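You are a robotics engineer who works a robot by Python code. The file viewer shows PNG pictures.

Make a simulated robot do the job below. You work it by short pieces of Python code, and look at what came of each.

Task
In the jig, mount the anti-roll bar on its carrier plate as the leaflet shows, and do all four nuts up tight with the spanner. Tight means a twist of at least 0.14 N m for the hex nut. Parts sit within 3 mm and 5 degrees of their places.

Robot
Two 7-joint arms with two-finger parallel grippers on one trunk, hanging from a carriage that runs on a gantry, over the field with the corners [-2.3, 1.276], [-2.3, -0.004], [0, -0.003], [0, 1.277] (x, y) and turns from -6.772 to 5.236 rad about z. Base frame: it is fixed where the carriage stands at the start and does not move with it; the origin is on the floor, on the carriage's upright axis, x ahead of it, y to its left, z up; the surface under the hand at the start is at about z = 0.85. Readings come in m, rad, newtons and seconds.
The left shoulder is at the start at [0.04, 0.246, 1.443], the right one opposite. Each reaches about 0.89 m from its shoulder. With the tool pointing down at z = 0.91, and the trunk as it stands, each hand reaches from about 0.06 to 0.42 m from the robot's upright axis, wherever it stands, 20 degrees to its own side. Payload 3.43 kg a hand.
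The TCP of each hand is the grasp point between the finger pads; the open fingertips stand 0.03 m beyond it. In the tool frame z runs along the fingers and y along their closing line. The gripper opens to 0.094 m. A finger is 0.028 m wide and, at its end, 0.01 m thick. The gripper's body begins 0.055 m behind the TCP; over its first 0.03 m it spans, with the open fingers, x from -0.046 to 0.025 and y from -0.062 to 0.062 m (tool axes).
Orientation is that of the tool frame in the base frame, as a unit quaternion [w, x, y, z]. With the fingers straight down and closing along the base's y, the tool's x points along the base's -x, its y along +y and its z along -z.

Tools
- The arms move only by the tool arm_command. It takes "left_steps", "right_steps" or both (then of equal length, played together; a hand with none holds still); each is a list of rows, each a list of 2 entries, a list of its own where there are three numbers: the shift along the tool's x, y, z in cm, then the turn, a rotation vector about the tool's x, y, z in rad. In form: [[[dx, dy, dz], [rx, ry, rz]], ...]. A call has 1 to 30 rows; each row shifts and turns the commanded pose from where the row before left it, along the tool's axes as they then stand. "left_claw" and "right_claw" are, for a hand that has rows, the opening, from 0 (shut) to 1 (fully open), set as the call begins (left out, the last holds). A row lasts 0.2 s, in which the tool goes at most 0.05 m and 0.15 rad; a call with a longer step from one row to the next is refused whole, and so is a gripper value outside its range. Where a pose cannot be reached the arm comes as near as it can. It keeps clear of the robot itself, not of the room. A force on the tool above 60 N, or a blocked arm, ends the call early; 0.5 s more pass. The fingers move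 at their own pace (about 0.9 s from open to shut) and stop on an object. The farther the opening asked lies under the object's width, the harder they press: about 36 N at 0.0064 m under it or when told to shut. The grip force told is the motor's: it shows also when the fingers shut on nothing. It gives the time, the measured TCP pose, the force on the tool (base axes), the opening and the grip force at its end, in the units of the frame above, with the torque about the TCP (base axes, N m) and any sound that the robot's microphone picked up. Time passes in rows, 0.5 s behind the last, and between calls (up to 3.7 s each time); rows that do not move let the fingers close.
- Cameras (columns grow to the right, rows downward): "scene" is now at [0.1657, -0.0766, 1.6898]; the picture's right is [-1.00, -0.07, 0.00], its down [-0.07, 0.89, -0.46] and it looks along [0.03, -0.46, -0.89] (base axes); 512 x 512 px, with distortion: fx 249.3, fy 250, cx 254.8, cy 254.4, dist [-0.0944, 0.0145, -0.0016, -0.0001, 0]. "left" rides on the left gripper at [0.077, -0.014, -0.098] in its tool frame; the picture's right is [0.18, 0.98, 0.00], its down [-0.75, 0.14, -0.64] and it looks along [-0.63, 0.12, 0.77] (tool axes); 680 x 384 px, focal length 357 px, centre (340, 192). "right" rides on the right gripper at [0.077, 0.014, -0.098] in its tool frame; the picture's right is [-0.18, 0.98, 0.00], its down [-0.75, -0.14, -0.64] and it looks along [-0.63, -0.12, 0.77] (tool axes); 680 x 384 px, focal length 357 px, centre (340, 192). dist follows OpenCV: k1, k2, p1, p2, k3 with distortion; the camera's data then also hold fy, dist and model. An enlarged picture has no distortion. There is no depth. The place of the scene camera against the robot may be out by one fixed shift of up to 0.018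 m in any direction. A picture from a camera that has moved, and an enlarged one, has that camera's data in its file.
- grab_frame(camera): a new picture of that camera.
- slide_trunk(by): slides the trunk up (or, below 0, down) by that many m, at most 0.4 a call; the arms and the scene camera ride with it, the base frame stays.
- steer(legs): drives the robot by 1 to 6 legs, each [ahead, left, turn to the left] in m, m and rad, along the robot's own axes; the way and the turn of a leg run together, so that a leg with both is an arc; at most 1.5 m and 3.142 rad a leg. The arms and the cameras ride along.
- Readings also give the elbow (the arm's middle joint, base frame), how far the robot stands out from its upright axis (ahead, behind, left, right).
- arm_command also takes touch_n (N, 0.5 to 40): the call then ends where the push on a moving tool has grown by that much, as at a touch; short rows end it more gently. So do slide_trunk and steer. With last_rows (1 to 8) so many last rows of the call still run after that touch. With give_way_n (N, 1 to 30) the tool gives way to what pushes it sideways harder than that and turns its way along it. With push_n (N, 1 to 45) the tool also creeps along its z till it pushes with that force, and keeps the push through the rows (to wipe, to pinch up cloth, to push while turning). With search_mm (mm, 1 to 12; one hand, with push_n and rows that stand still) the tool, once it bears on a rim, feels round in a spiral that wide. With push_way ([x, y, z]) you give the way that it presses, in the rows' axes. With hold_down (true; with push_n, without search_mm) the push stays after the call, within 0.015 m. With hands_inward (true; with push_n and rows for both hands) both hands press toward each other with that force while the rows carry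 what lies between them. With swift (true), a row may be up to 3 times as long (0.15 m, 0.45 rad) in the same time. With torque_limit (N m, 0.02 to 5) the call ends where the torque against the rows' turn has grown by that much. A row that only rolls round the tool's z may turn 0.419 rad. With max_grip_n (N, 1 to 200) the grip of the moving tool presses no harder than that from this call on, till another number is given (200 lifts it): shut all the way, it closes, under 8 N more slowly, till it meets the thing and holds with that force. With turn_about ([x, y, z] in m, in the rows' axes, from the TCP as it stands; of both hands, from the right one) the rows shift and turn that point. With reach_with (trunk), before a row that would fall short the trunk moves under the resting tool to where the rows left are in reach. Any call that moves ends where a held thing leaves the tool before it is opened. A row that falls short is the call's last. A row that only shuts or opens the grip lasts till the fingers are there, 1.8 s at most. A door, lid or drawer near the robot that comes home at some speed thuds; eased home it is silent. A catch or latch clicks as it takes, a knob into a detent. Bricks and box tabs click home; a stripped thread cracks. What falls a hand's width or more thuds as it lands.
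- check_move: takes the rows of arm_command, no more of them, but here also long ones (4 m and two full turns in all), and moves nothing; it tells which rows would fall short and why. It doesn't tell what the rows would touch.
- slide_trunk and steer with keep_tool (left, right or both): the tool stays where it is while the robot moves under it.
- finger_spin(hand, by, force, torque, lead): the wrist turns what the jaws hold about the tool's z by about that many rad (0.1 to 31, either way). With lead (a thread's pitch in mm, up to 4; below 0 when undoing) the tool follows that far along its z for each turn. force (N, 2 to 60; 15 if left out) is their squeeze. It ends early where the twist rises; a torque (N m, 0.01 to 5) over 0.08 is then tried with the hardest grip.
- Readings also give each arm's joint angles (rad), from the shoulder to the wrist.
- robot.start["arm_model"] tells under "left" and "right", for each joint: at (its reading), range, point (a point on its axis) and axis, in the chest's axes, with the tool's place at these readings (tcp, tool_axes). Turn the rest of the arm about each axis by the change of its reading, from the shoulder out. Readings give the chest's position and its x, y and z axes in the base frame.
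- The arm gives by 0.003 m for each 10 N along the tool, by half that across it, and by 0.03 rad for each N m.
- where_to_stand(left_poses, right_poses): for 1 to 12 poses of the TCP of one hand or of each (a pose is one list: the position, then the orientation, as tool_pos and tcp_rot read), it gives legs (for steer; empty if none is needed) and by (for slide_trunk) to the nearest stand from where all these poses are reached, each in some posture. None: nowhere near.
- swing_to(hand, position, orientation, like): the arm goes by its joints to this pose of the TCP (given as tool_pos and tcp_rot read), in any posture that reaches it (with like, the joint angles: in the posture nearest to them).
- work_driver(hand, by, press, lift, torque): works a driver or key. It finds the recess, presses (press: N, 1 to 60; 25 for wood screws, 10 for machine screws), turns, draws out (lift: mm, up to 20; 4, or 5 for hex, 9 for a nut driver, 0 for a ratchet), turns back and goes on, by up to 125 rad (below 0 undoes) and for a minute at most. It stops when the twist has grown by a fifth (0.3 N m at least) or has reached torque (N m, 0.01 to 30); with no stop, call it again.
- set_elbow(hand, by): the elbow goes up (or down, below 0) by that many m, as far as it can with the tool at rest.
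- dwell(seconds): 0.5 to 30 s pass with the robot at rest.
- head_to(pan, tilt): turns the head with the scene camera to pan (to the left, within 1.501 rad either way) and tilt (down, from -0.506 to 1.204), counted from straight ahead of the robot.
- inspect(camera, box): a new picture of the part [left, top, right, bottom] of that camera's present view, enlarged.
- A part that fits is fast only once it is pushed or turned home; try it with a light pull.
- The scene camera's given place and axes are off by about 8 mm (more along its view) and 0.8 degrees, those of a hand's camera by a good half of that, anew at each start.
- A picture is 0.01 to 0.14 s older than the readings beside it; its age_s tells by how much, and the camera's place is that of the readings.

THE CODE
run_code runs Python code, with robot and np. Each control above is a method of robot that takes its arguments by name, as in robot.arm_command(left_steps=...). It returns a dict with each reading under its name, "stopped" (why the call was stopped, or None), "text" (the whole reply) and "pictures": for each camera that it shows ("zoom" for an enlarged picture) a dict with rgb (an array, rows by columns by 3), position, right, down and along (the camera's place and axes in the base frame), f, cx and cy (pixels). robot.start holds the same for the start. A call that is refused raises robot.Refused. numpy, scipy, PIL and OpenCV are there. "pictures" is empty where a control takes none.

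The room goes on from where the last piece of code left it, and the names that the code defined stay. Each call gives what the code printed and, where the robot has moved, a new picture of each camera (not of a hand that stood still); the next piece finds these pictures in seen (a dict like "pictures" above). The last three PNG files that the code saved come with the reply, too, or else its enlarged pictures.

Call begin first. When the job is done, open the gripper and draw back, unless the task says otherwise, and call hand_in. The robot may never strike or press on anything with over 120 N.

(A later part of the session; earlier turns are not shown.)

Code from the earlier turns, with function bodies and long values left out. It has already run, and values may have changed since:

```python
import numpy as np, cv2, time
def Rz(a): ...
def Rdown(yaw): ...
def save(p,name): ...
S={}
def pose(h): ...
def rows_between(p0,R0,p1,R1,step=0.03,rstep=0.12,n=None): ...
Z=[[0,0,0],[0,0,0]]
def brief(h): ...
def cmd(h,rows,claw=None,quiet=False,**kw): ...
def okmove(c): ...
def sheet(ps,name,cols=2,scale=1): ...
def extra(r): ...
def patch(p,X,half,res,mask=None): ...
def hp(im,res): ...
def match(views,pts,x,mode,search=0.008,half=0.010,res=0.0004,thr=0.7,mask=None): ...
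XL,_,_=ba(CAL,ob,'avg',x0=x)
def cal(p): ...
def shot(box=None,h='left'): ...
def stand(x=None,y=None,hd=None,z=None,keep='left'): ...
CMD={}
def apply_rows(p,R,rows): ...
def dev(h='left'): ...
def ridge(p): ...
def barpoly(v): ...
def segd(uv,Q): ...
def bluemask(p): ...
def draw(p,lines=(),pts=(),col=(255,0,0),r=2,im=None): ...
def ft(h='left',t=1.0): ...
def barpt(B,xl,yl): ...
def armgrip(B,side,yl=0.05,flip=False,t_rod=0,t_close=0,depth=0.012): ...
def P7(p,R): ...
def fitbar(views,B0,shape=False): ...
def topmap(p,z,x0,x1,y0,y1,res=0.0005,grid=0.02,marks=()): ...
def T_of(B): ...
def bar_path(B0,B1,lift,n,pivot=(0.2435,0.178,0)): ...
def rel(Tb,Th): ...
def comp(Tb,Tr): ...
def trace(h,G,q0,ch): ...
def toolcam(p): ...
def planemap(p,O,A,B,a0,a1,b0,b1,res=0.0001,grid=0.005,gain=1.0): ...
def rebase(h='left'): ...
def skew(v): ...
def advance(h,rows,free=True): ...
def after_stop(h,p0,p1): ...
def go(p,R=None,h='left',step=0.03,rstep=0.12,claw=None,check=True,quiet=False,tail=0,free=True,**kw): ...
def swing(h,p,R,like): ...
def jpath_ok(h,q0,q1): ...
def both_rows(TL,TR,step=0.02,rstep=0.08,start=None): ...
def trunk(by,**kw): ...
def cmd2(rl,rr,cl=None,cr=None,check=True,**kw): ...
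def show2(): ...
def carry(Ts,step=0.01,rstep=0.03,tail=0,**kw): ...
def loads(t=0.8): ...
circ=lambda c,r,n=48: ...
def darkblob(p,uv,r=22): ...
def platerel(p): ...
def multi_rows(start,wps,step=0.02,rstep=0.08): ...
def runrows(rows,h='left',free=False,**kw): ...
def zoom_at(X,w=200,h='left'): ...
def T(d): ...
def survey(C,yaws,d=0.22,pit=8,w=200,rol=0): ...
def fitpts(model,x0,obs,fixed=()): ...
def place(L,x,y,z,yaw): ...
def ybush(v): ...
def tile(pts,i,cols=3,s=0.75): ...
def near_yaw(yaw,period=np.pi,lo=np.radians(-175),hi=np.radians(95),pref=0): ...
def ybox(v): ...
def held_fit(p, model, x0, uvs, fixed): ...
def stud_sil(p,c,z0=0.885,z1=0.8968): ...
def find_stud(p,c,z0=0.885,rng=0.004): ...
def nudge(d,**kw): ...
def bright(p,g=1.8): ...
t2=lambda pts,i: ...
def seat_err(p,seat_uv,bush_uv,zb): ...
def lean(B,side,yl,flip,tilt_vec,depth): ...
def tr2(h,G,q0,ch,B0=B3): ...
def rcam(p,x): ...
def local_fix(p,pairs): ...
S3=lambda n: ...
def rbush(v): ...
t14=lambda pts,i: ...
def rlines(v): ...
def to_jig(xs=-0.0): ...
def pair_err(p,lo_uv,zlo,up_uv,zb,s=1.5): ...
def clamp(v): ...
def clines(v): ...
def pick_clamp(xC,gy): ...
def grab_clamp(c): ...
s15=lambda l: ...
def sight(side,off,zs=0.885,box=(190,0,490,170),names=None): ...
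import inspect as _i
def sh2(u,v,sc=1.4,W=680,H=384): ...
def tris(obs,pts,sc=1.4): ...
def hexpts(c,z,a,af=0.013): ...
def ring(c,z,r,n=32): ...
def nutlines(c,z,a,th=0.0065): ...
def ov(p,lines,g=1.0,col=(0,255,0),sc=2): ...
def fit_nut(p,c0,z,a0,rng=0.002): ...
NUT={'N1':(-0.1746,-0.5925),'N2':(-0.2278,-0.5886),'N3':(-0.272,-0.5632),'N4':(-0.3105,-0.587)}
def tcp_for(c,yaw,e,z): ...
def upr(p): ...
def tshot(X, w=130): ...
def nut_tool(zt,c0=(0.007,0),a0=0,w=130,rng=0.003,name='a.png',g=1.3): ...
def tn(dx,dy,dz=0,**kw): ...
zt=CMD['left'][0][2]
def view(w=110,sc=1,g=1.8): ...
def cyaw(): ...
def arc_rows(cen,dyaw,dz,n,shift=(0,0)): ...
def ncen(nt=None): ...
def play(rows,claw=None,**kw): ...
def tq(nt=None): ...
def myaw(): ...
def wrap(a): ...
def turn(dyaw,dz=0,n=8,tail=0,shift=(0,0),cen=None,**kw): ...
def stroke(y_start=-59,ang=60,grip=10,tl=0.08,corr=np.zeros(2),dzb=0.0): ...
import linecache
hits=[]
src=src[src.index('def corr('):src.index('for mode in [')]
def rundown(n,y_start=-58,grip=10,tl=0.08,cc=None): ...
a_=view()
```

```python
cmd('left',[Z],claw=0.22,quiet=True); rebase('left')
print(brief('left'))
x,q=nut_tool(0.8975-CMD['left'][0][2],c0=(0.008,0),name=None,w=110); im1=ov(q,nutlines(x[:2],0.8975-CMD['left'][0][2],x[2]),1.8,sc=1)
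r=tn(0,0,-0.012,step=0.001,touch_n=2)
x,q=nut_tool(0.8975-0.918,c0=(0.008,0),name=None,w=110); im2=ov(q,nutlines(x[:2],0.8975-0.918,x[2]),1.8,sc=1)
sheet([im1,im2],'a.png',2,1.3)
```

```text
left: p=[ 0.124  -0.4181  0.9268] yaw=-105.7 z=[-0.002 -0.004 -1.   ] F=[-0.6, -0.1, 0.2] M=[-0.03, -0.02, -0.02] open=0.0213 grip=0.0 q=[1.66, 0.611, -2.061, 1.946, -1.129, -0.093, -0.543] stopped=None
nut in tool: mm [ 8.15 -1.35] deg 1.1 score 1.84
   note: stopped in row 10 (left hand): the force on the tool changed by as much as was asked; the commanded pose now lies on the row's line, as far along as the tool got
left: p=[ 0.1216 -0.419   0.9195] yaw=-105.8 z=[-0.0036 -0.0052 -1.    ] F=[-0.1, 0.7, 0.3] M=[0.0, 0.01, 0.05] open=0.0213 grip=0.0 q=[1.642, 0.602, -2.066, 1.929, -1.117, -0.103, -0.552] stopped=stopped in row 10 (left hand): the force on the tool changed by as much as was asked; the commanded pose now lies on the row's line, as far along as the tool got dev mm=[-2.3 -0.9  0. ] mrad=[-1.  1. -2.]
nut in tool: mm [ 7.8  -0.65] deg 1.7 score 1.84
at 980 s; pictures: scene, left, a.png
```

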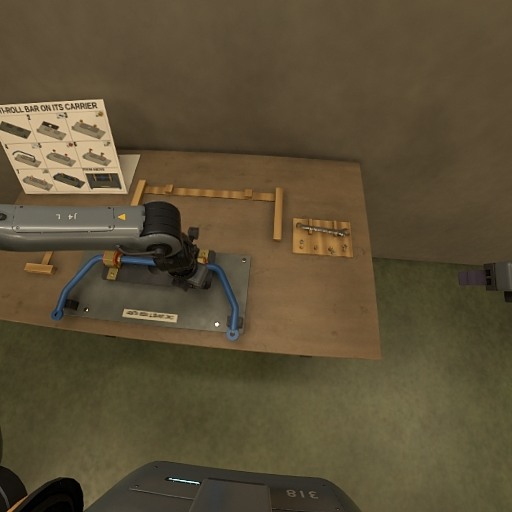

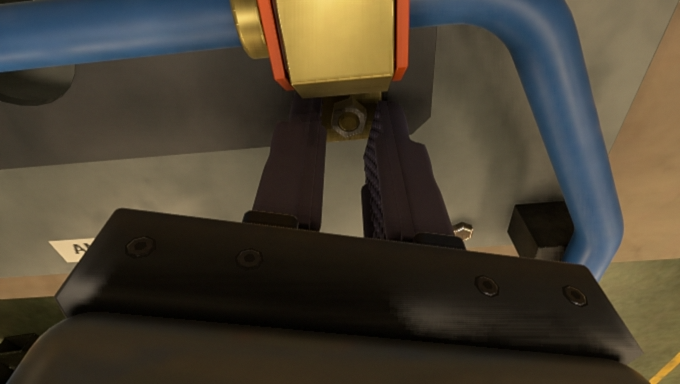

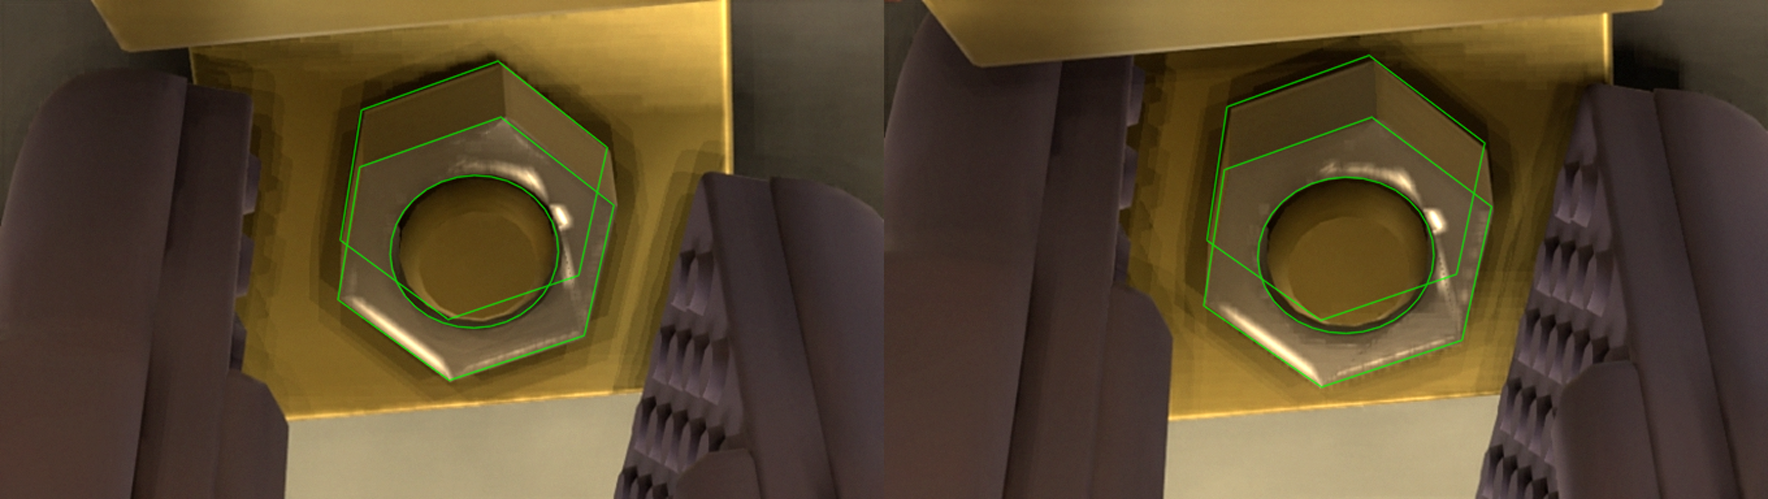

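```python
NT=np.array([0.008,0.0]); ZT=0.9192
def quickfit(ztop,c0,w=110,rng=0.0016):
    zt=ztop-ZT
    p=tshot([c0[0],c0[1],zt],w); q=upr(p); x,s_=fit_nut(q,c0,zt,0,rng); return x,s_,q,zt
ST={'top':0.8975}
def stroke2(y0=-59,y1=-119,grip=10,tl=0.07,look=True,first=False):
    play([Z],claw=0.21); assert S['left_opening']>0.0175
    zs=[pose('left')[0][2]]
    if not first:
        back=ST.get('back',np.radians(60))
        r=turn(back,0,8); assert not r['stopped'],r['stopped']
    zs.append(pose('left')[0][2]); ez=ZT-np.mean(zs)
    x,s_,q,zt=quickfit(ST['top'],NT); ST['q']=(q,x,zt)
    d=np.clip((x[:2]-NT)*0.7,-0.001,0.001) if s_>0.9 else np.zeros(2); da=np.clip(x[2]-0.015,-0.2,0.2) if s_>0.9 else 0
    sh=(Rz(cyaw())@[d[0],d[1],0])[:2]
    play(arc_rows(ncen(),da,np.clip(ez*0.45,-0.001,0.001),2,sh))
    CMD['left']=(np.r_[CMD['left'][0][:2],ZT],CMD['left'][1])
    play([Z],claw=0,max_grip_n=grip); play([Z]*2); op=S['left_opening']; F0=np.array(S['left_ft_force'])
    if not 0.0118<op<0.0140: print('odd opening',op); return 'odd'
    m0=myaw(); ang=float(np.clip(wrap(np.radians(y1)-m0),-np.radians(66),-0.02))
    r=turn(ang,0.00125*ang/(2*np.pi),max(2,int(abs(ang)/0.12)+1),tail=3,torque_limit=tl)
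    done=wrap(myaw()-m0); ST['top']=max(0.8945,ST['top']+0.00125*done/(2*np.pi)); ST['n']=ST.get('n',0)-np.degrees(done)
    F=np.array(S['left_mean force']) if not r['stopped'] else np.array(S['left_ft_force'])
    print(f"t={S['time']:.0f} fit={(x[:2]*1000).round(1)} {np.degrees(x[2]):.1f} s={s_:.1f} z={np.mean(zs):.4f} op={op*1000:.1f}->{S['left_opening']*1000:.1f} F0={F0} F={F.round(1)} tq={tq():.3f} yaw={np.degrees(myaw()):.1f} top={ST['top']:.4f} n={ST['n']:.0f}",r['stopped'] or '')
    if r['stopped']: return r['stopped']
    if tq()>0.085 or S['left_opening']>op+0.0005: return 'twist'
    return None
def runs(n,**kw):
    for k in range(n):
        o=stroke2(**kw); kw['first']=False
        if o: return o
print(runs(8,first=True))
q,x,zt=ST['q']; save(ov(q,nutlines(x[:2],zt,x[2]),1.8),'a.png')
```

```text
t=985 fit=[ 7.1 -0.8] 1.1 s=1.8 z=0.9195 op=12.4->12.4 F0=[0.2 0.7 0.3] F=[-1.7 -0.2  0.2] tq=0.019 yaw=-119.1 top=0.8975 n=14 
   note: stops so far: 1, the hardest at 84 N | stopped in row 6 (left hand): the force on the tool passed its limit at 84 N (the readings are from after the stop); the commanded pose is now the measured one
Traceback (most recent call last):
  File "code145", line 32, in <module>
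    print(runs(8,first=True))
          ~~~~^^^^^^^^^^^^^^
  File "code145", line 30, in runs
    o=stroke2(**kw); kw['first']=False
  File "code145", line 11, in stroke2
    r=turn(back,0,8); assert not r['stopped'],r['stopped']
                             ^^^^^^^^^^^^^^^^
AssertionError: stopped in row 6 (left hand): the force on the tool passed its limit at 84 N (the readings are from after the stop); the commanded pose is now the measured one
at 987 s; hardest force stop 84 N; pictures: scene, left, 1256_zoom.png
```

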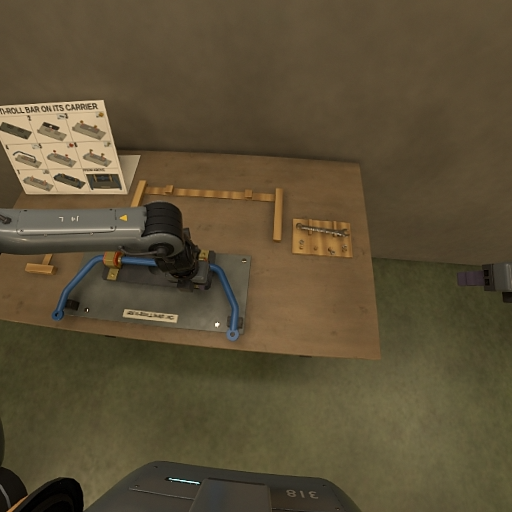

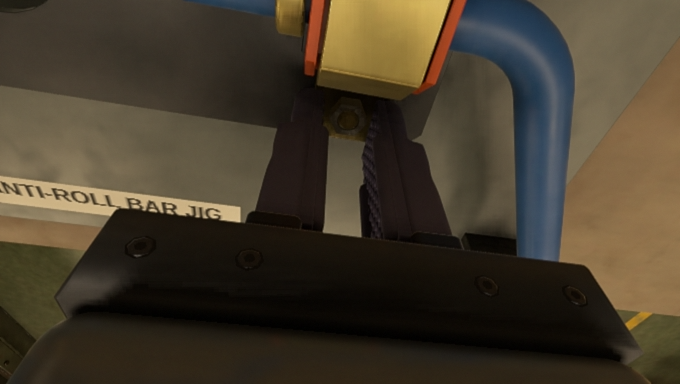

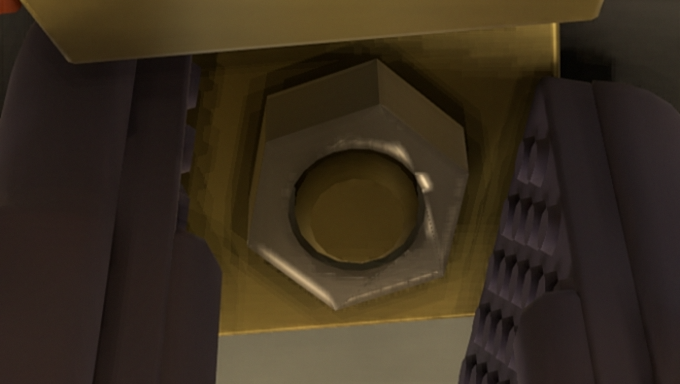

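```python
print(S['text'][:600]); print(brief('left')); print(CMD['left'][0],np.degrees(cyaw()))
print(ft())
a_=tshot([0.008,0,-0.025],200); b_=tshot([0.008,0,-0.025],110)
sheet([bright(a_,2.5) if False else np.clip(a_['rgb']*2.5,0,255).astype(np.uint8),np.clip(b_['rgb']*2.5,0,255).astype(np.uint8)],'a.png',1,1.8)
```

```text
time: 987.2
left_tool_pos: [0.1222, -0.4172, 0.9188]
left_tcp_rot: [0.002, 0.708, -0.706, 0.001]
left_ft_force: [-0.1, -0.9, -0.3]
left_moment: [0.04, 0.03, 0.0]
left_opening: 0.0197
left_grip_force: 0.0
left_joint angles: [1.595, 0.611, -2.012, 1.918, -1.159, -0.126, -0.286]
left_elbow: [0.3685, -0.3353, 1.3024]
right_tool_pos: [-0.5049, -0.4108, 1.1085]
right_tcp_rot: [0.099, 0.729, -0.668, 0.109]
right_ft_force: [0.1, 0.3, 0.7]
right_moment: [0.01, 0.01, -0.02]
right_opening: 0.0341
right_grip_force: 0.1
right_joint angles: [2.046, 1.531, -1.868, 2.075, -1.454, -0.023, -1.117]
right_elbow: 
left: p=[ 0.1222 -0.4172  0.9188] yaw=-89.8 z=[-0.0014 -0.0042 -1.    ] F=[-0.1, -0.9, -0.3] M=[0.04, 0.03, 0.0] open=0.0197 grip=0.0 q=[1.595, 0.611, -2.012, 1.918, -1.159, -0.126, -0.286] stopped=stopped in row 6 (left hand): the force on the tool passed its limit at 84 N (the readings are from after the stop); the commanded pose is now the measured one
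[ 0.1214 -0.4171  0.9192] -89.93694219579965
(array([-0.7,  0.2,  0.9]), array([-0.02, -0.05,  0.01]))
at 988 s; pictures: scene, a.png
```

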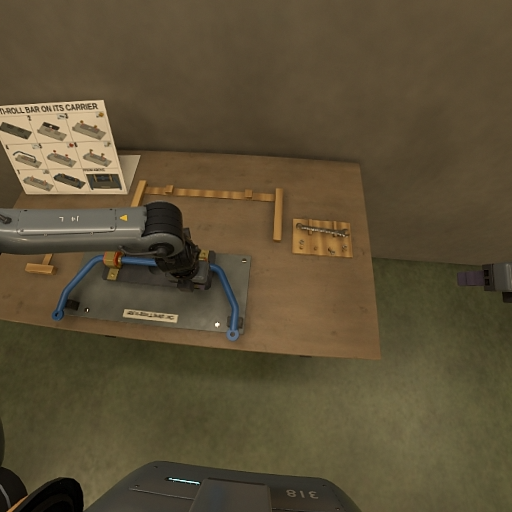

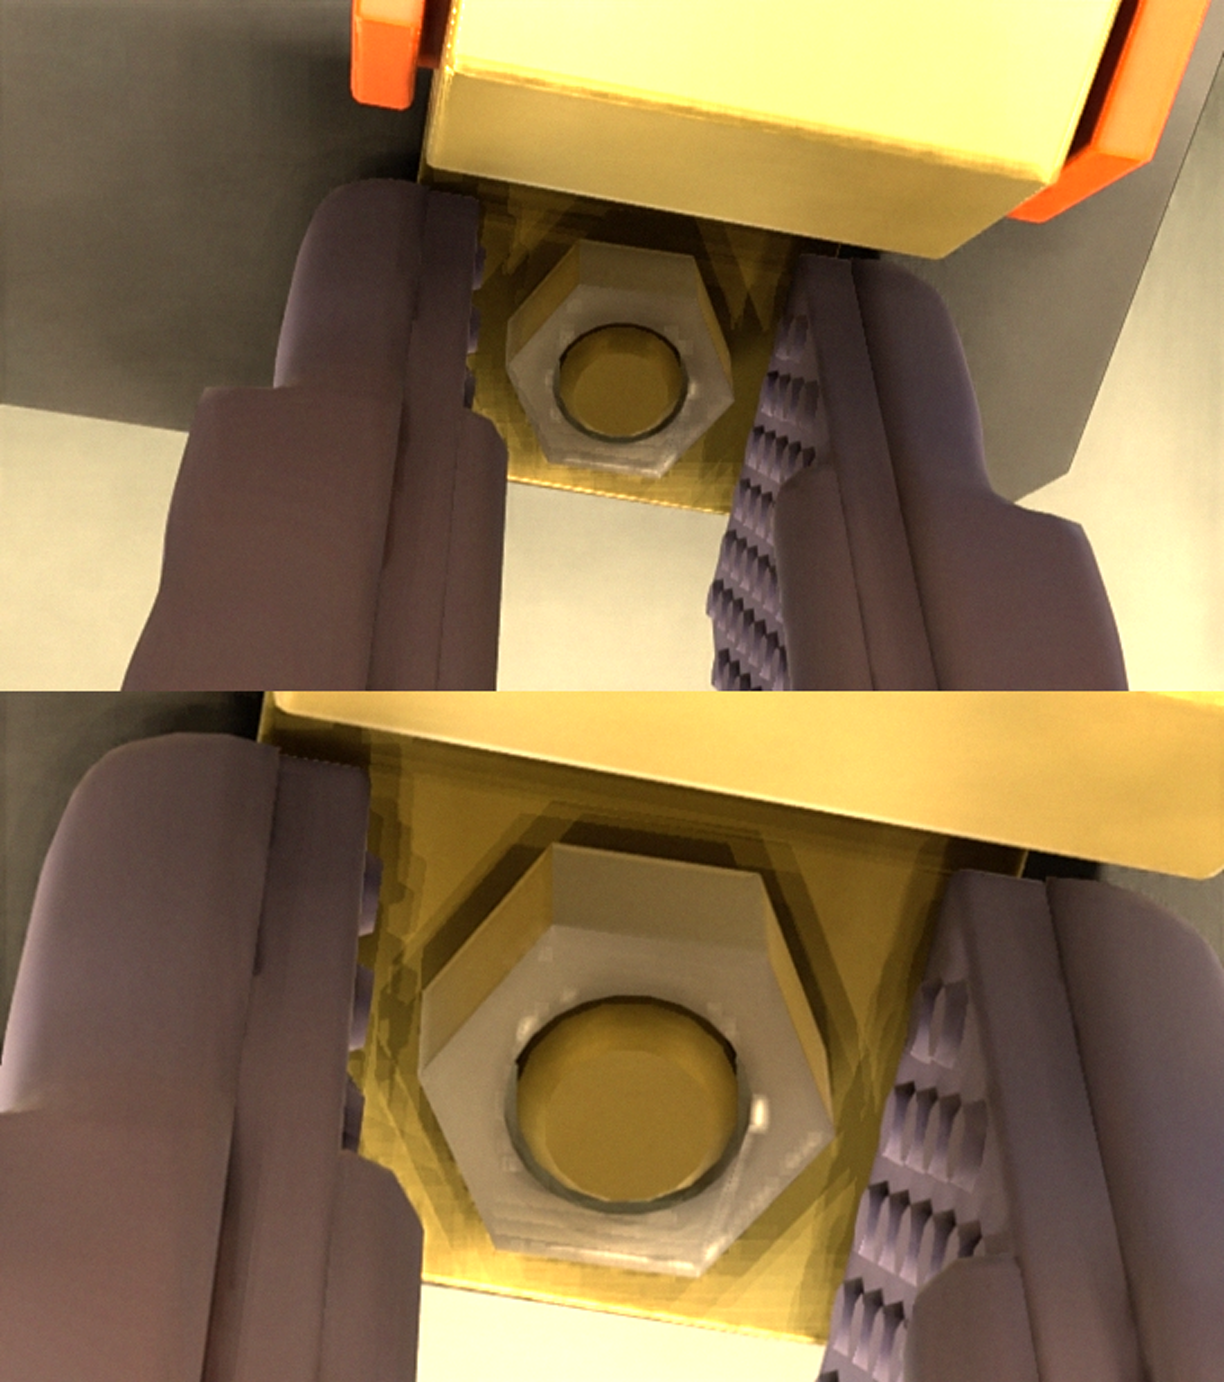

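```python
rebase('left'); print(S['chest position'])
for k in range(6):
    tn(0,0,-0.0003,quiet=True); F,M=ft(t=0.8); print(CMD['left'][0][2].round(4),pose('left')[0],F,M,S['chest position'])
    if F[2]>2.5: break
for k in range(5):
    tn(0,0,0.0006,quiet=True); F,M=ft(t=0.8); print(CMD['left'][0][2].round(4),pose('left')[0],F,M,S['chest position'])
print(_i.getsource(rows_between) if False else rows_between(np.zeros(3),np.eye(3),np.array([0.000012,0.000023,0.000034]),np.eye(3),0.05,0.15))
```

```text
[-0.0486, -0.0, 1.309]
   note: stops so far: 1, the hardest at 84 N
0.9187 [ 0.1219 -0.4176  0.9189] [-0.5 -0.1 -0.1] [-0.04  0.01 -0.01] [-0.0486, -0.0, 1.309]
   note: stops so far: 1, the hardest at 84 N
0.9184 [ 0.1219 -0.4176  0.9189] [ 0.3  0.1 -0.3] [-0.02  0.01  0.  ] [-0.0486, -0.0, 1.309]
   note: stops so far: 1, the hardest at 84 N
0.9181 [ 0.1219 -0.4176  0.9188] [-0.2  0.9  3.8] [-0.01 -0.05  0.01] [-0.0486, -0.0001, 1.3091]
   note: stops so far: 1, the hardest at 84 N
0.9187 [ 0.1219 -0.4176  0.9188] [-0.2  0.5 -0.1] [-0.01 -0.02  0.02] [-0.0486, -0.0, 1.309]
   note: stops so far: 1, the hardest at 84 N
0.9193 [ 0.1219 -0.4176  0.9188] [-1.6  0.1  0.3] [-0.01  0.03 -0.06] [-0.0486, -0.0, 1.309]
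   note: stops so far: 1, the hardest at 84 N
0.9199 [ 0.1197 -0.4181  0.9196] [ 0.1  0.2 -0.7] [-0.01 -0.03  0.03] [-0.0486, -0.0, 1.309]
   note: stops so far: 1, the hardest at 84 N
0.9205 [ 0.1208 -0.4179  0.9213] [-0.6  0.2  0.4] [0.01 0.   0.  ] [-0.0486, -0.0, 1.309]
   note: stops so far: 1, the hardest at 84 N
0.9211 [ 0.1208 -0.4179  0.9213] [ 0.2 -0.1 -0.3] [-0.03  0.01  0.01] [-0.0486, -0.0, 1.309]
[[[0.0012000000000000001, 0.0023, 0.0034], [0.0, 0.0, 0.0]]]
at 998 s; pictures: scene
```

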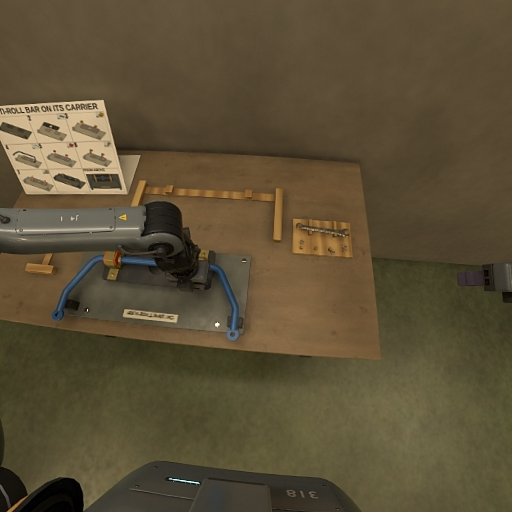

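```python
_extra0=extra
def extra(r):
    s=_extra0(r)
    if not s: return s
    parts=[t for t in s.split(' | ') if not t.startswith('stops so far: 1,') and 'changed by as much as was asked' not in t]
    return ' | '.join(parts)
def setz(z): CMD['left']=(np.r_[CMD['left'][0][:2],z],CMD['left'][1])
def footref(maxd=0.008,up=0.0017):
    keep=CMD['left']; n=int(round(maxd/0.0008))
    r=cmd('left',[[[0,0,0.08],[0,0,0]]]*n,quiet=True,touch_n=2)
    if not (r['stopped'] and 'changed by as much' in r['stopped']): raise RuntimeError('no foot touch: '+str(r['stopped']))
    zc=pose('left')[0][2]
    if zc>0.9215: raise RuntimeError('touch too high %.4f'%zc)
    cmd('left',[[[0,0,-up*100],[0,0,0]]],quiet=True); CMD['left']=keep; setz(0.9182+up); return zc
ZT=0.9199
def stroke3(y1=-119,back=60,grip=10,tl=0.07):
    play([Z],claw=0.21); assert S['left_opening']>0.0175
    if back:
        r=play([[[0,0,-0.15],[0,0,0]]]); assert not r['stopped']
        if pose('left')[0][2]<0.9198: play([[[0,0,-0.1],[0,0,0]]])
        r=turn(np.radians(back),0,max(2,int(abs(back)/5))); assert not r['stopped'],r['stopped']
    zc=footref()
    x,s_,q,zt=quickfit(ST['top'],NT); ST['q']=(q,x,zt)
    d=np.clip((x[:2]-NT)*0.7,-0.001,0.001) if s_>0.9 else np.zeros(2); da=np.clip(x[2]-0.015,-0.2,0.2) if s_>0.9 else 0
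    sh=(Rz(cyaw())@[d[0],d[1],0])[:2]
    play(arc_rows(ncen(),da,0,3,sh))
    play([Z],claw=0,max_grip_n=grip); play([Z]*2); op=S['left_opening']; F0=np.array(S['left_ft_force'])
    if not 0.0118<op<0.0140: print('odd opening',op); return 'odd'
    m0=myaw(); ang=float(np.clip(wrap(np.radians(y1)-m0),-np.radians(66),-0.02))
    r=turn(ang,0,max(2,int(abs(ang)/0.08)+1),tail=3,torque_limit=tl)
    done=wrap(myaw()-m0); ST['top']=max(0.8945,ST['top']+0.00125*done/(2*np.pi)); ST['n']=ST.get('n',0)-np.degrees(done)
    F=np.array(S['left_mean force']) if not r['stopped'] else np.array(S['left_ft_force'])
    print(f"t={S['time']:.0f} fit={(x[:2]*1000).round(1)} {np.degrees(x[2]):.1f} s={s_:.1f} zc={zc:.4f} z={pose('left')[0][2]:.4f} op={op*1000:.1f}->{S['left_opening']*1000:.1f} F0={F0} F={F.round(1)} tq={tq():.3f} yaw={np.degrees(myaw()):.1f} top={ST['top']:.4f} n={ST['n']:.0f}",r['stopped'] or '')
    if r['stopped']: return r['stopped']
    if tq()>0.085 or S['left_opening']>op+0.0005: return 'twist'
    return None
def runs(n,back0=60,**kw):
    for k in range(n):
        o=stroke3(back=back0 if k==0 else 60,**kw)
        if o: return o
rebase('left')
print(runs(3,back0=30))
q,x,zt=ST['q']; save(ov(q,nutlines(x[:2],zt,x[2]),1.8),'a.png')
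```

```text
t=1008 fit=[8.  0.2] 1.7 s=2.1 zc=0.9178 z=0.9206 op=12.6->12.6 F0=[-0.1  0.4 -0.3] F=[ 0.2 -0.  -0.4] tq=-0.002 yaw=-119.1 top=0.8972 n=74 
t=1021 fit=[9.  0.1] 2.3 s=1.9 zc=0.9183 z=0.9191 op=12.7->12.7 F0=[ 1.5  0.8 -0.2] F=[-1.5 -1.  -0. ] tq=0.001 yaw=-118.8 top=0.8970 n=135 
t=1033 fit=[ 8.5 -0.8] 1.7 s=1.7 zc=0.9191 z=0.9202 op=12.7->12.7 F0=[2.8 1.2 0.5] F=[-1.8 -0.6 -0. ] tq=-0.025 yaw=-119.0 top=0.8968 n=196 
None
at 1033 s; pictures: scene, left, a.png
```

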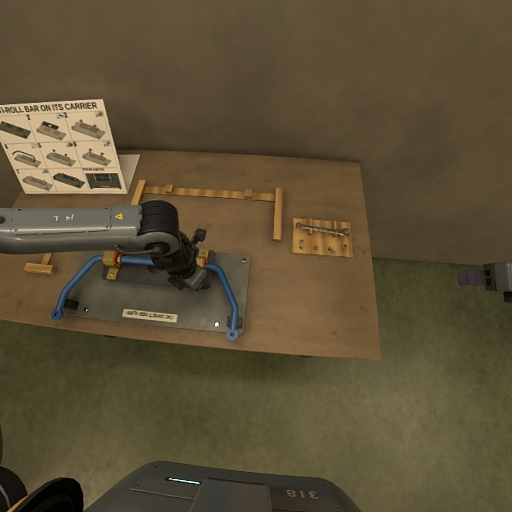

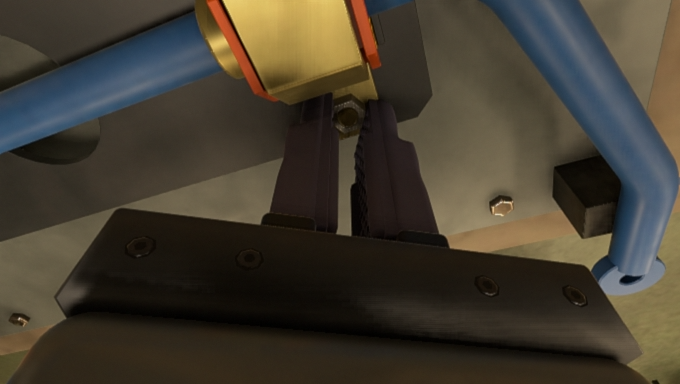

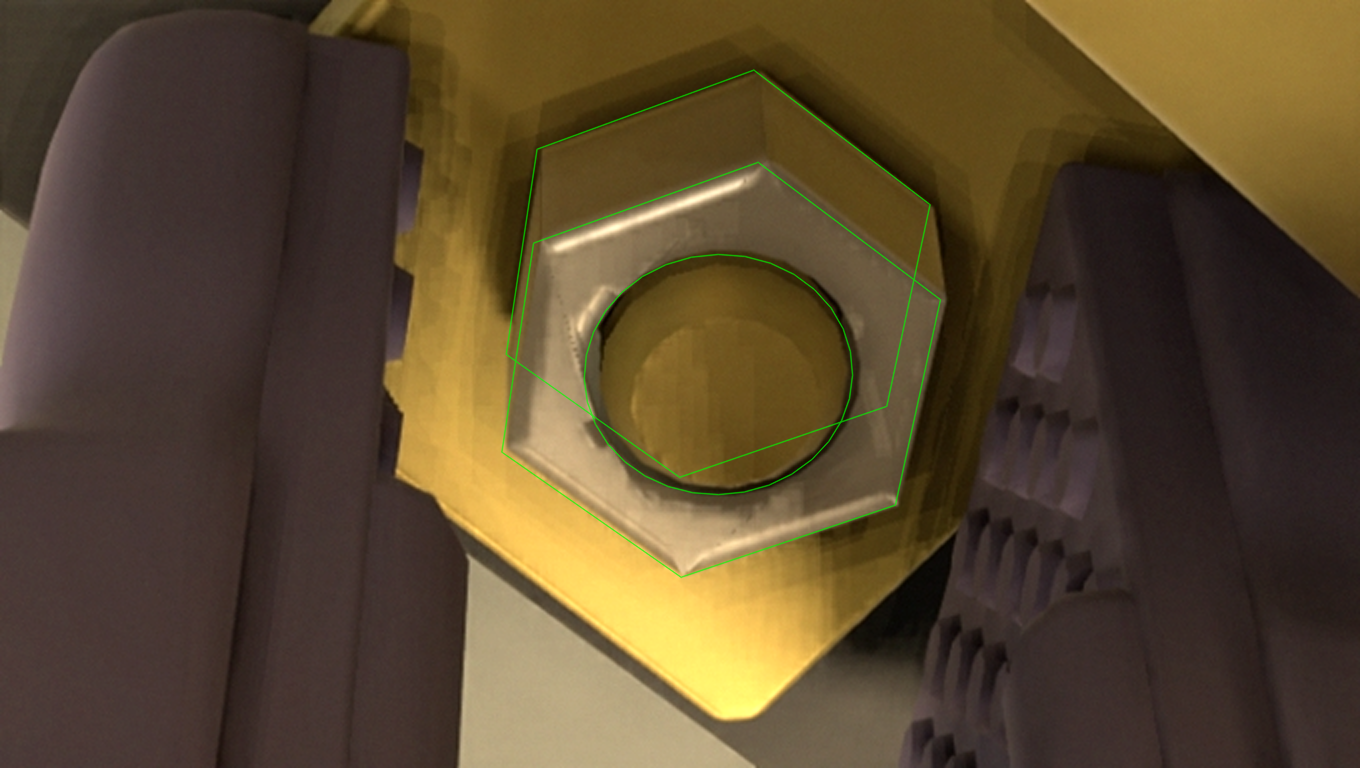

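```python
print(runs(14))
q,x,zt=ST['q']; save(ov(q,nutlines(x[:2],zt,x[2]),1.8),'a.png')
```

```text
t=1046 fit=[ 8.2 -0.5] 1.7 s=1.7 zc=0.9188 z=0.9212 op=12.8->12.8 F0=[2.9 0.2 0.6] F=[ 1.1 -0.4  0.1] tq=0.017 yaw=-119.1 top=0.8966 n=257 
t=1059 fit=[10.   0.2] 2.3 s=1.8 zc=0.9195 z=0.9205 op=12.6->12.6 F0=[1.  0.7 0. ] F=[-1.7 -1.2  0.1] tq=-0.012 yaw=-119.2 top=0.8964 n=319 
t=1071 fit=[ 9.5 -0.4] 2.9 s=1.8 zc=0.9187 z=0.9196 op=12.8->12.8 F0=[0.  0.1 0. ] F=[-1.4 -1.3 -0. ] tq=-0.037 yaw=-118.8 top=0.8962 n=380 
t=1083 fit=[9.1 0.5] 1.7 s=1.8 zc=0.9188 z=0.9217 op=12.4->12.4 F0=[-0.7  0.2 -1.4] F=[-2.7 -0.5 -0.3] tq=0.009 yaw=-119.1 top=0.8960 n=441 
t=1096 fit=[ 8.6 -1.1] 2.3 s=1.8 zc=0.9189 z=0.9202 op=12.6->12.6 F0=[0.8 0.7 0.4] F=[-1.6  1.   0.4] tq=0.000 yaw=-119.1 top=0.8958 n=503 
   note: stopped in row 6 (left hand): the torque grew by the amount asked; the commanded pose is now the measured one
t=1107 fit=[9.5 0.3] 2.3 s=1.8 zc=0.9199 z=0.9211 op=12.8->12.7 F0=[0.5 0.4 1.2] F=[0.3 0.1 0.1] tq=-0.003 yaw=-80.0 top=0.8957 n=525 stopped in row 6 (left hand): the torque grew by the amount asked; the commanded pose is now the measured one
stopped in row 6 (left hand): the torque grew by the amount asked; the commanded pose is now the measured one
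at 1107 s; pictures: scene, left, a.png
```

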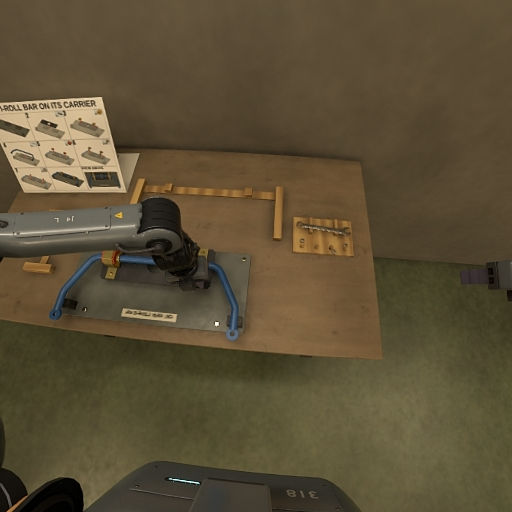

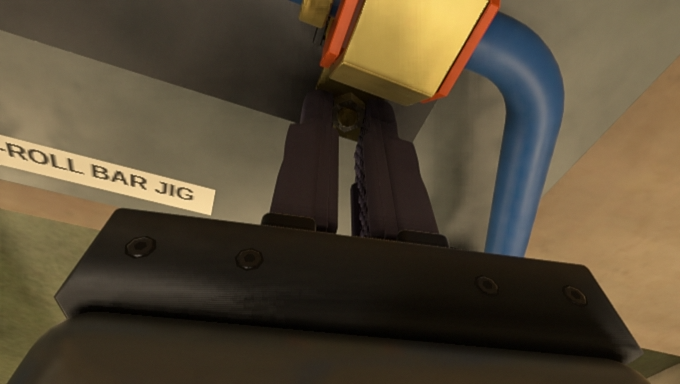

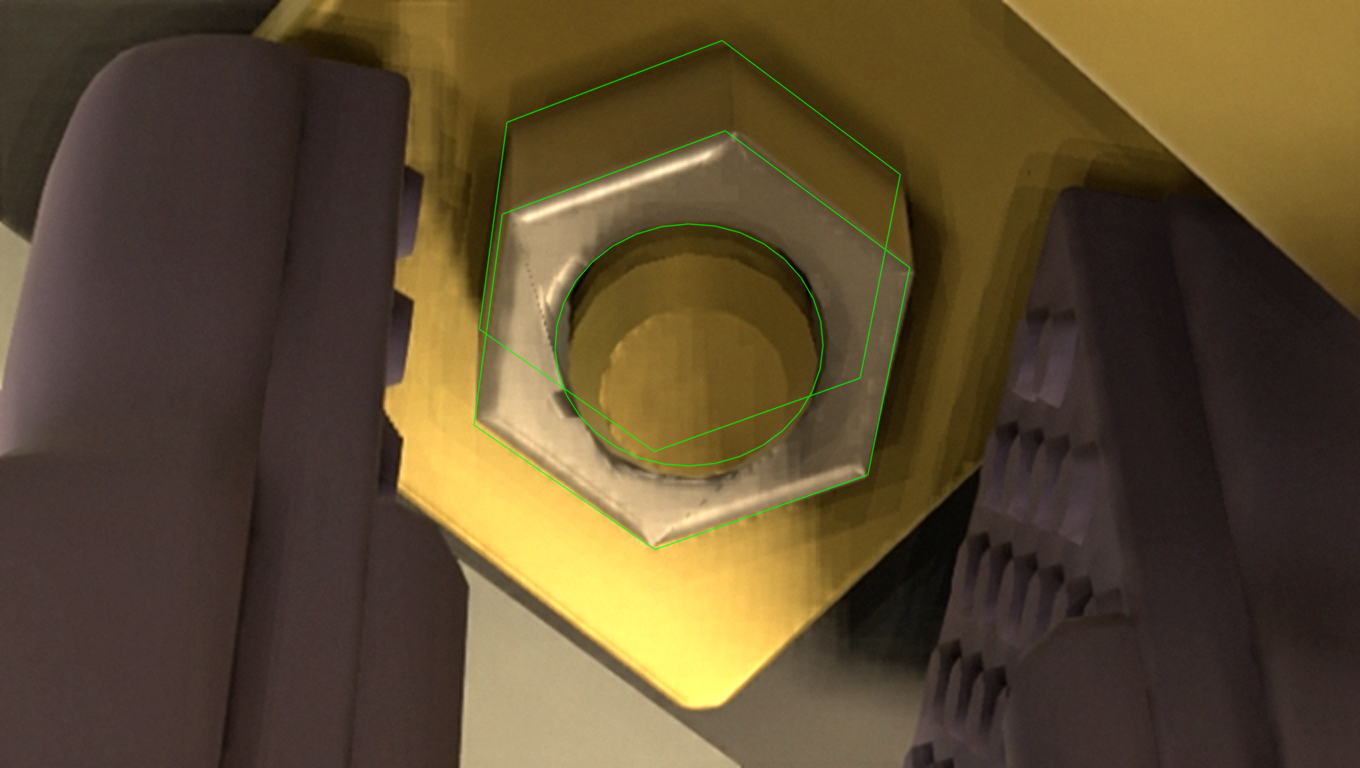

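```python
print(S['chest position'])
def tqm(n=4,nt=None,t=0.6):
    v=[];Fs=[]
    for i in range(n):
        ft(t=t); v.append(tq(nt)); Fs.append(S['left_ft_force'])
    return np.mean(v),np.std(v)/np.sqrt(n),np.mean(Fs,0).round(1)
print(tqm(6))
for k in range(6):
    turn(-np.radians(1.5),0,1); t_=tqm(6); print(np.degrees(cyaw()).round(1),np.degrees(myaw()).round(1),S['left_opening'],S['left_grip_force'],np.round(t_[0],3),np.round(t_[1],3),t_[2])
    if t_[0]>0.05: break
p=tshot([0.008,0,-0.025],110); save(ov(upr(p),[],2.2),'a.png')
```

```text
[-0.0478, -0.0002, 1.2996]
(np.float64(-0.007290080251196258), np.float64(0.00987945641204791), array([-0.2,  0.2, -0.4]))
-81.8 -81.2 0.0128 6.9 0.017 0.008 [ 0.4 -0.3  0.3]
-83.3 -82.7 0.0128 7.5 0.032 0.011 [0.1 0.2 0.2]
-84.8 -84.0 0.0128 6.9 0.048 0.01 [ 0.2  0.5 -0. ]
-86.3 -85.5 0.0128 7.1 0.023 0.008 [ 2.9  0.2 -0. ]
-87.8 -87.1 0.0128 7.3 0.045 0.007 [0.2 0.3 0.5]
-89.3 -88.7 0.0129 7.4 0.047 0.002 [0.5 0.1 0.3]
at 1134 s; pictures: scene, left, a.png
```

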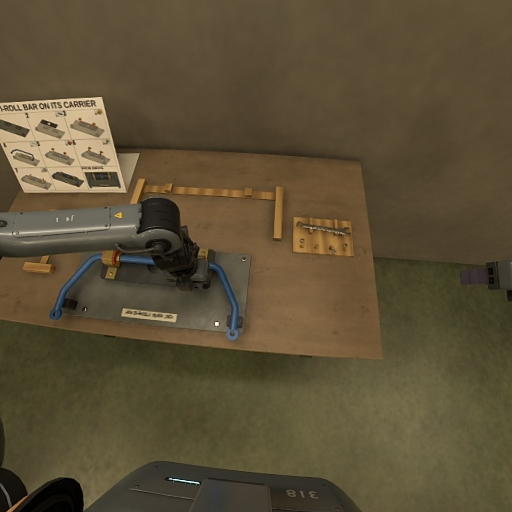

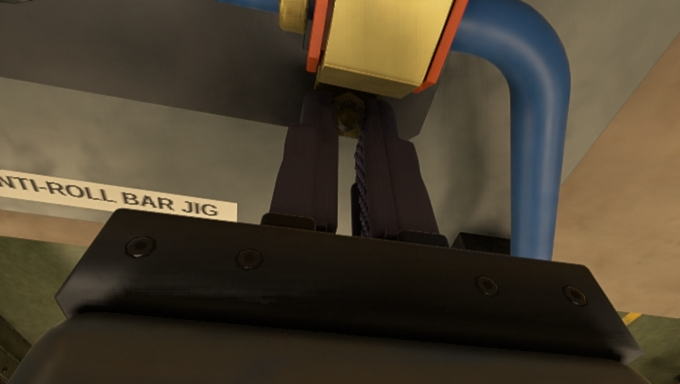

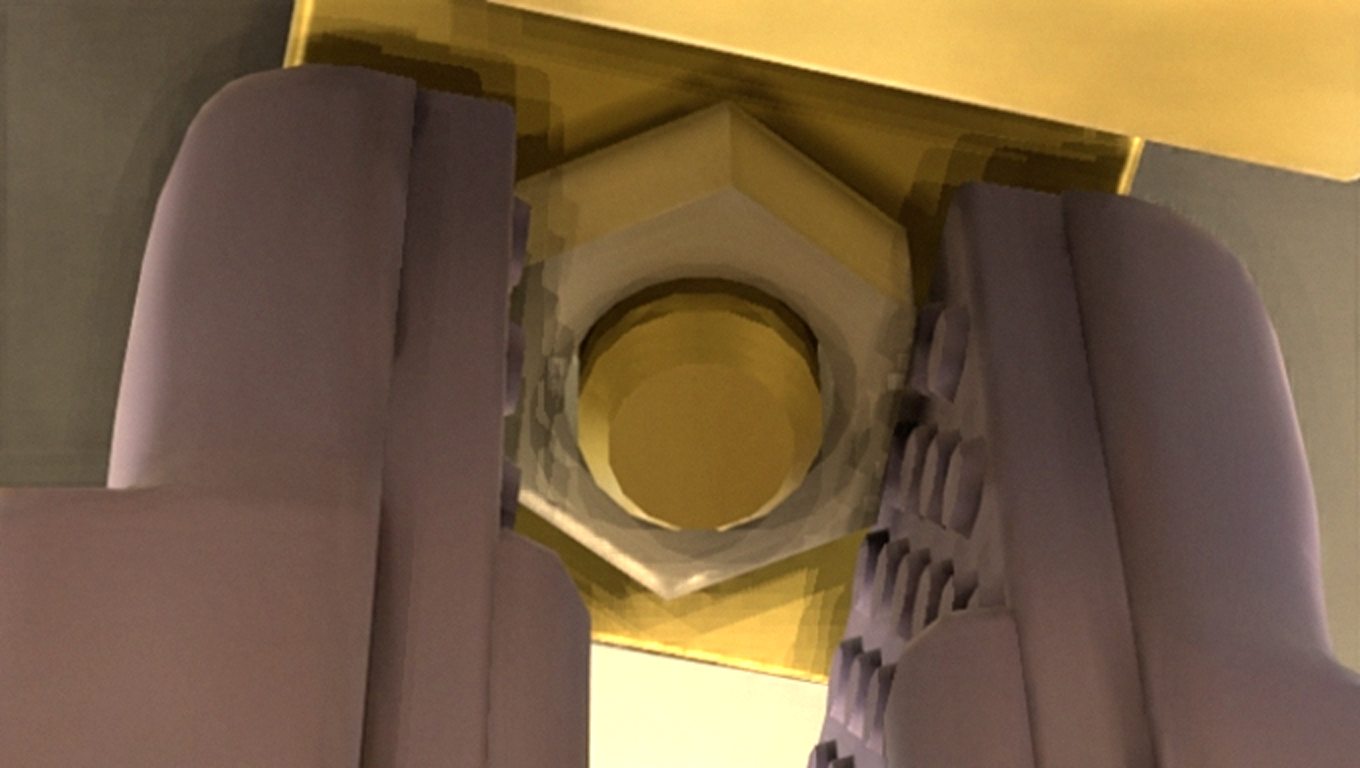

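```python
for k in range(7):
    turn(-np.radians(4),0,2); t_=tqm(6); x,s_,q,zt=quickfit(0.8955,NT)
    print(np.degrees(cyaw()).round(1),np.degrees(myaw()).round(1),S['left_opening'],S['left_grip_force'],np.round(t_[0],3),np.round(t_[1],3),t_[2],'nut rel',np.degrees(x[2]).round(1),round(s_,1))
    if t_[0]>0.07 or S['left_opening']>0.0135: break
save(ov(q,nutlines(x[:2],zt,x[2]),2.0),'a.png')
```

```text
-93.3 -92.5 0.0131 8.6 0.033 0.01 [-1.4 -0.1  0. ] nut rel 6.9 1.1
-97.3 -96.7 0.0136 10.0 0.033 0.006 [-1.9 -0.1  0.2] nut rel 12.6 1.2
at 1143 s; pictures: scene, left, a.png
```

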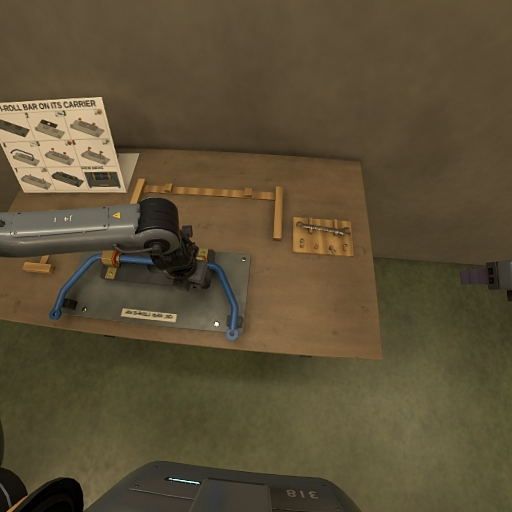

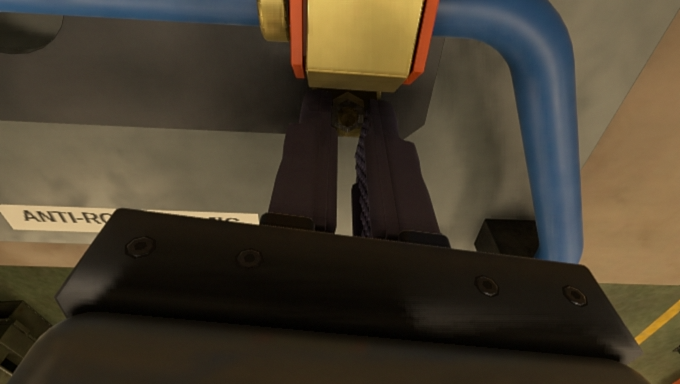

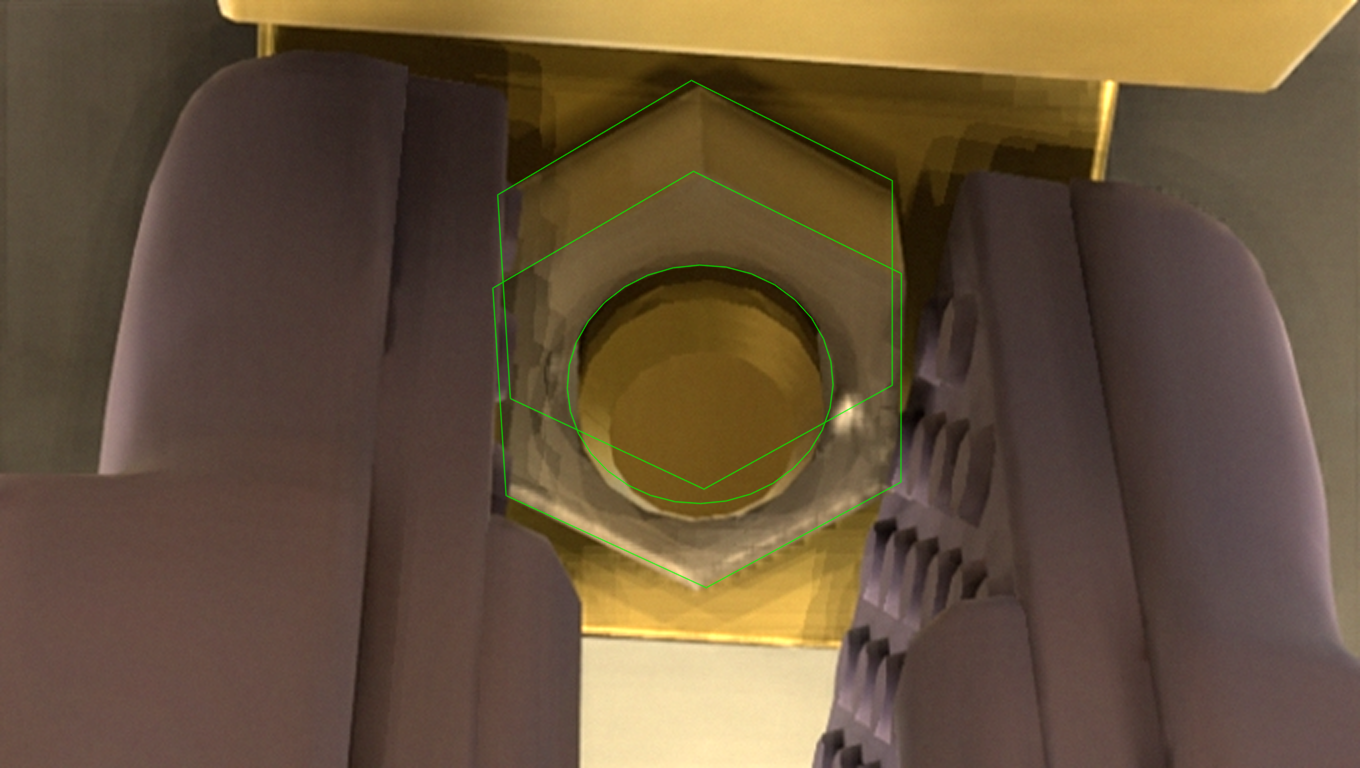

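```python
turn(np.radians(8),0,3); play([Z],claw=0.22); 
tn(0,0,0.006,step=0.002,quiet=True); rebase('left'); tn(0,0,0.05,step=0.015,quiet=True)
PH={'RF':-85}
go([0.12,-0.42,1.04],Rdown(np.radians(-90)),step=0.03,quiet=True)
stand(x=-0.40,y=0,hd=-90,z=1.31,keep=None); rebase('left'); rebase('right')
def hover_nut(k,yaw,e=0.008):
    c=NUT[k]
    go([c[0],c[1]+0.03,1.0],Rdown(np.radians((yaw+np.degrees(cyaw()))/2)),step=0.04,rstep=0.14,quiet=True)
    go(tcp_for(c,yaw,e,0.96),Rdown(np.radians(yaw)),step=0.03,rstep=0.14,claw=0.21,quiet=True)
    go(tcp_for(c,yaw,e,0.912),step=0.01,tail=1)
    x,q=nut_tool(0.8644-pose('left')[0][2]*0.5-0.456,c0=(e,0),w=170); return x
x=hover_nut('N1',54)
```

```text
stand [-0.4027, -0.0002, -1.585] [-0.4021, -0.0001, 1.3113]
left: p=[-0.1788 -0.5986  0.9103] yaw=54.1 z=[-0.0036  0.0027 -1.    ] F=[-0.5, 0.2, -0.1] M=[-0.02, 0.01, -0.02] open=0.0221 grip=0.0 q=[1.504, 0.419, -1.958, 1.082, -1.173, 0.138, 1.66] stopped=None dev mm=[ 0.4  0.2 -1.2] mrad=[3. 3. 1.]
nut in tool: mm [ 8.55 -0.85] deg 0.6 score 1.69
at 1157 s; pictures: scene, right, left, a.png
```

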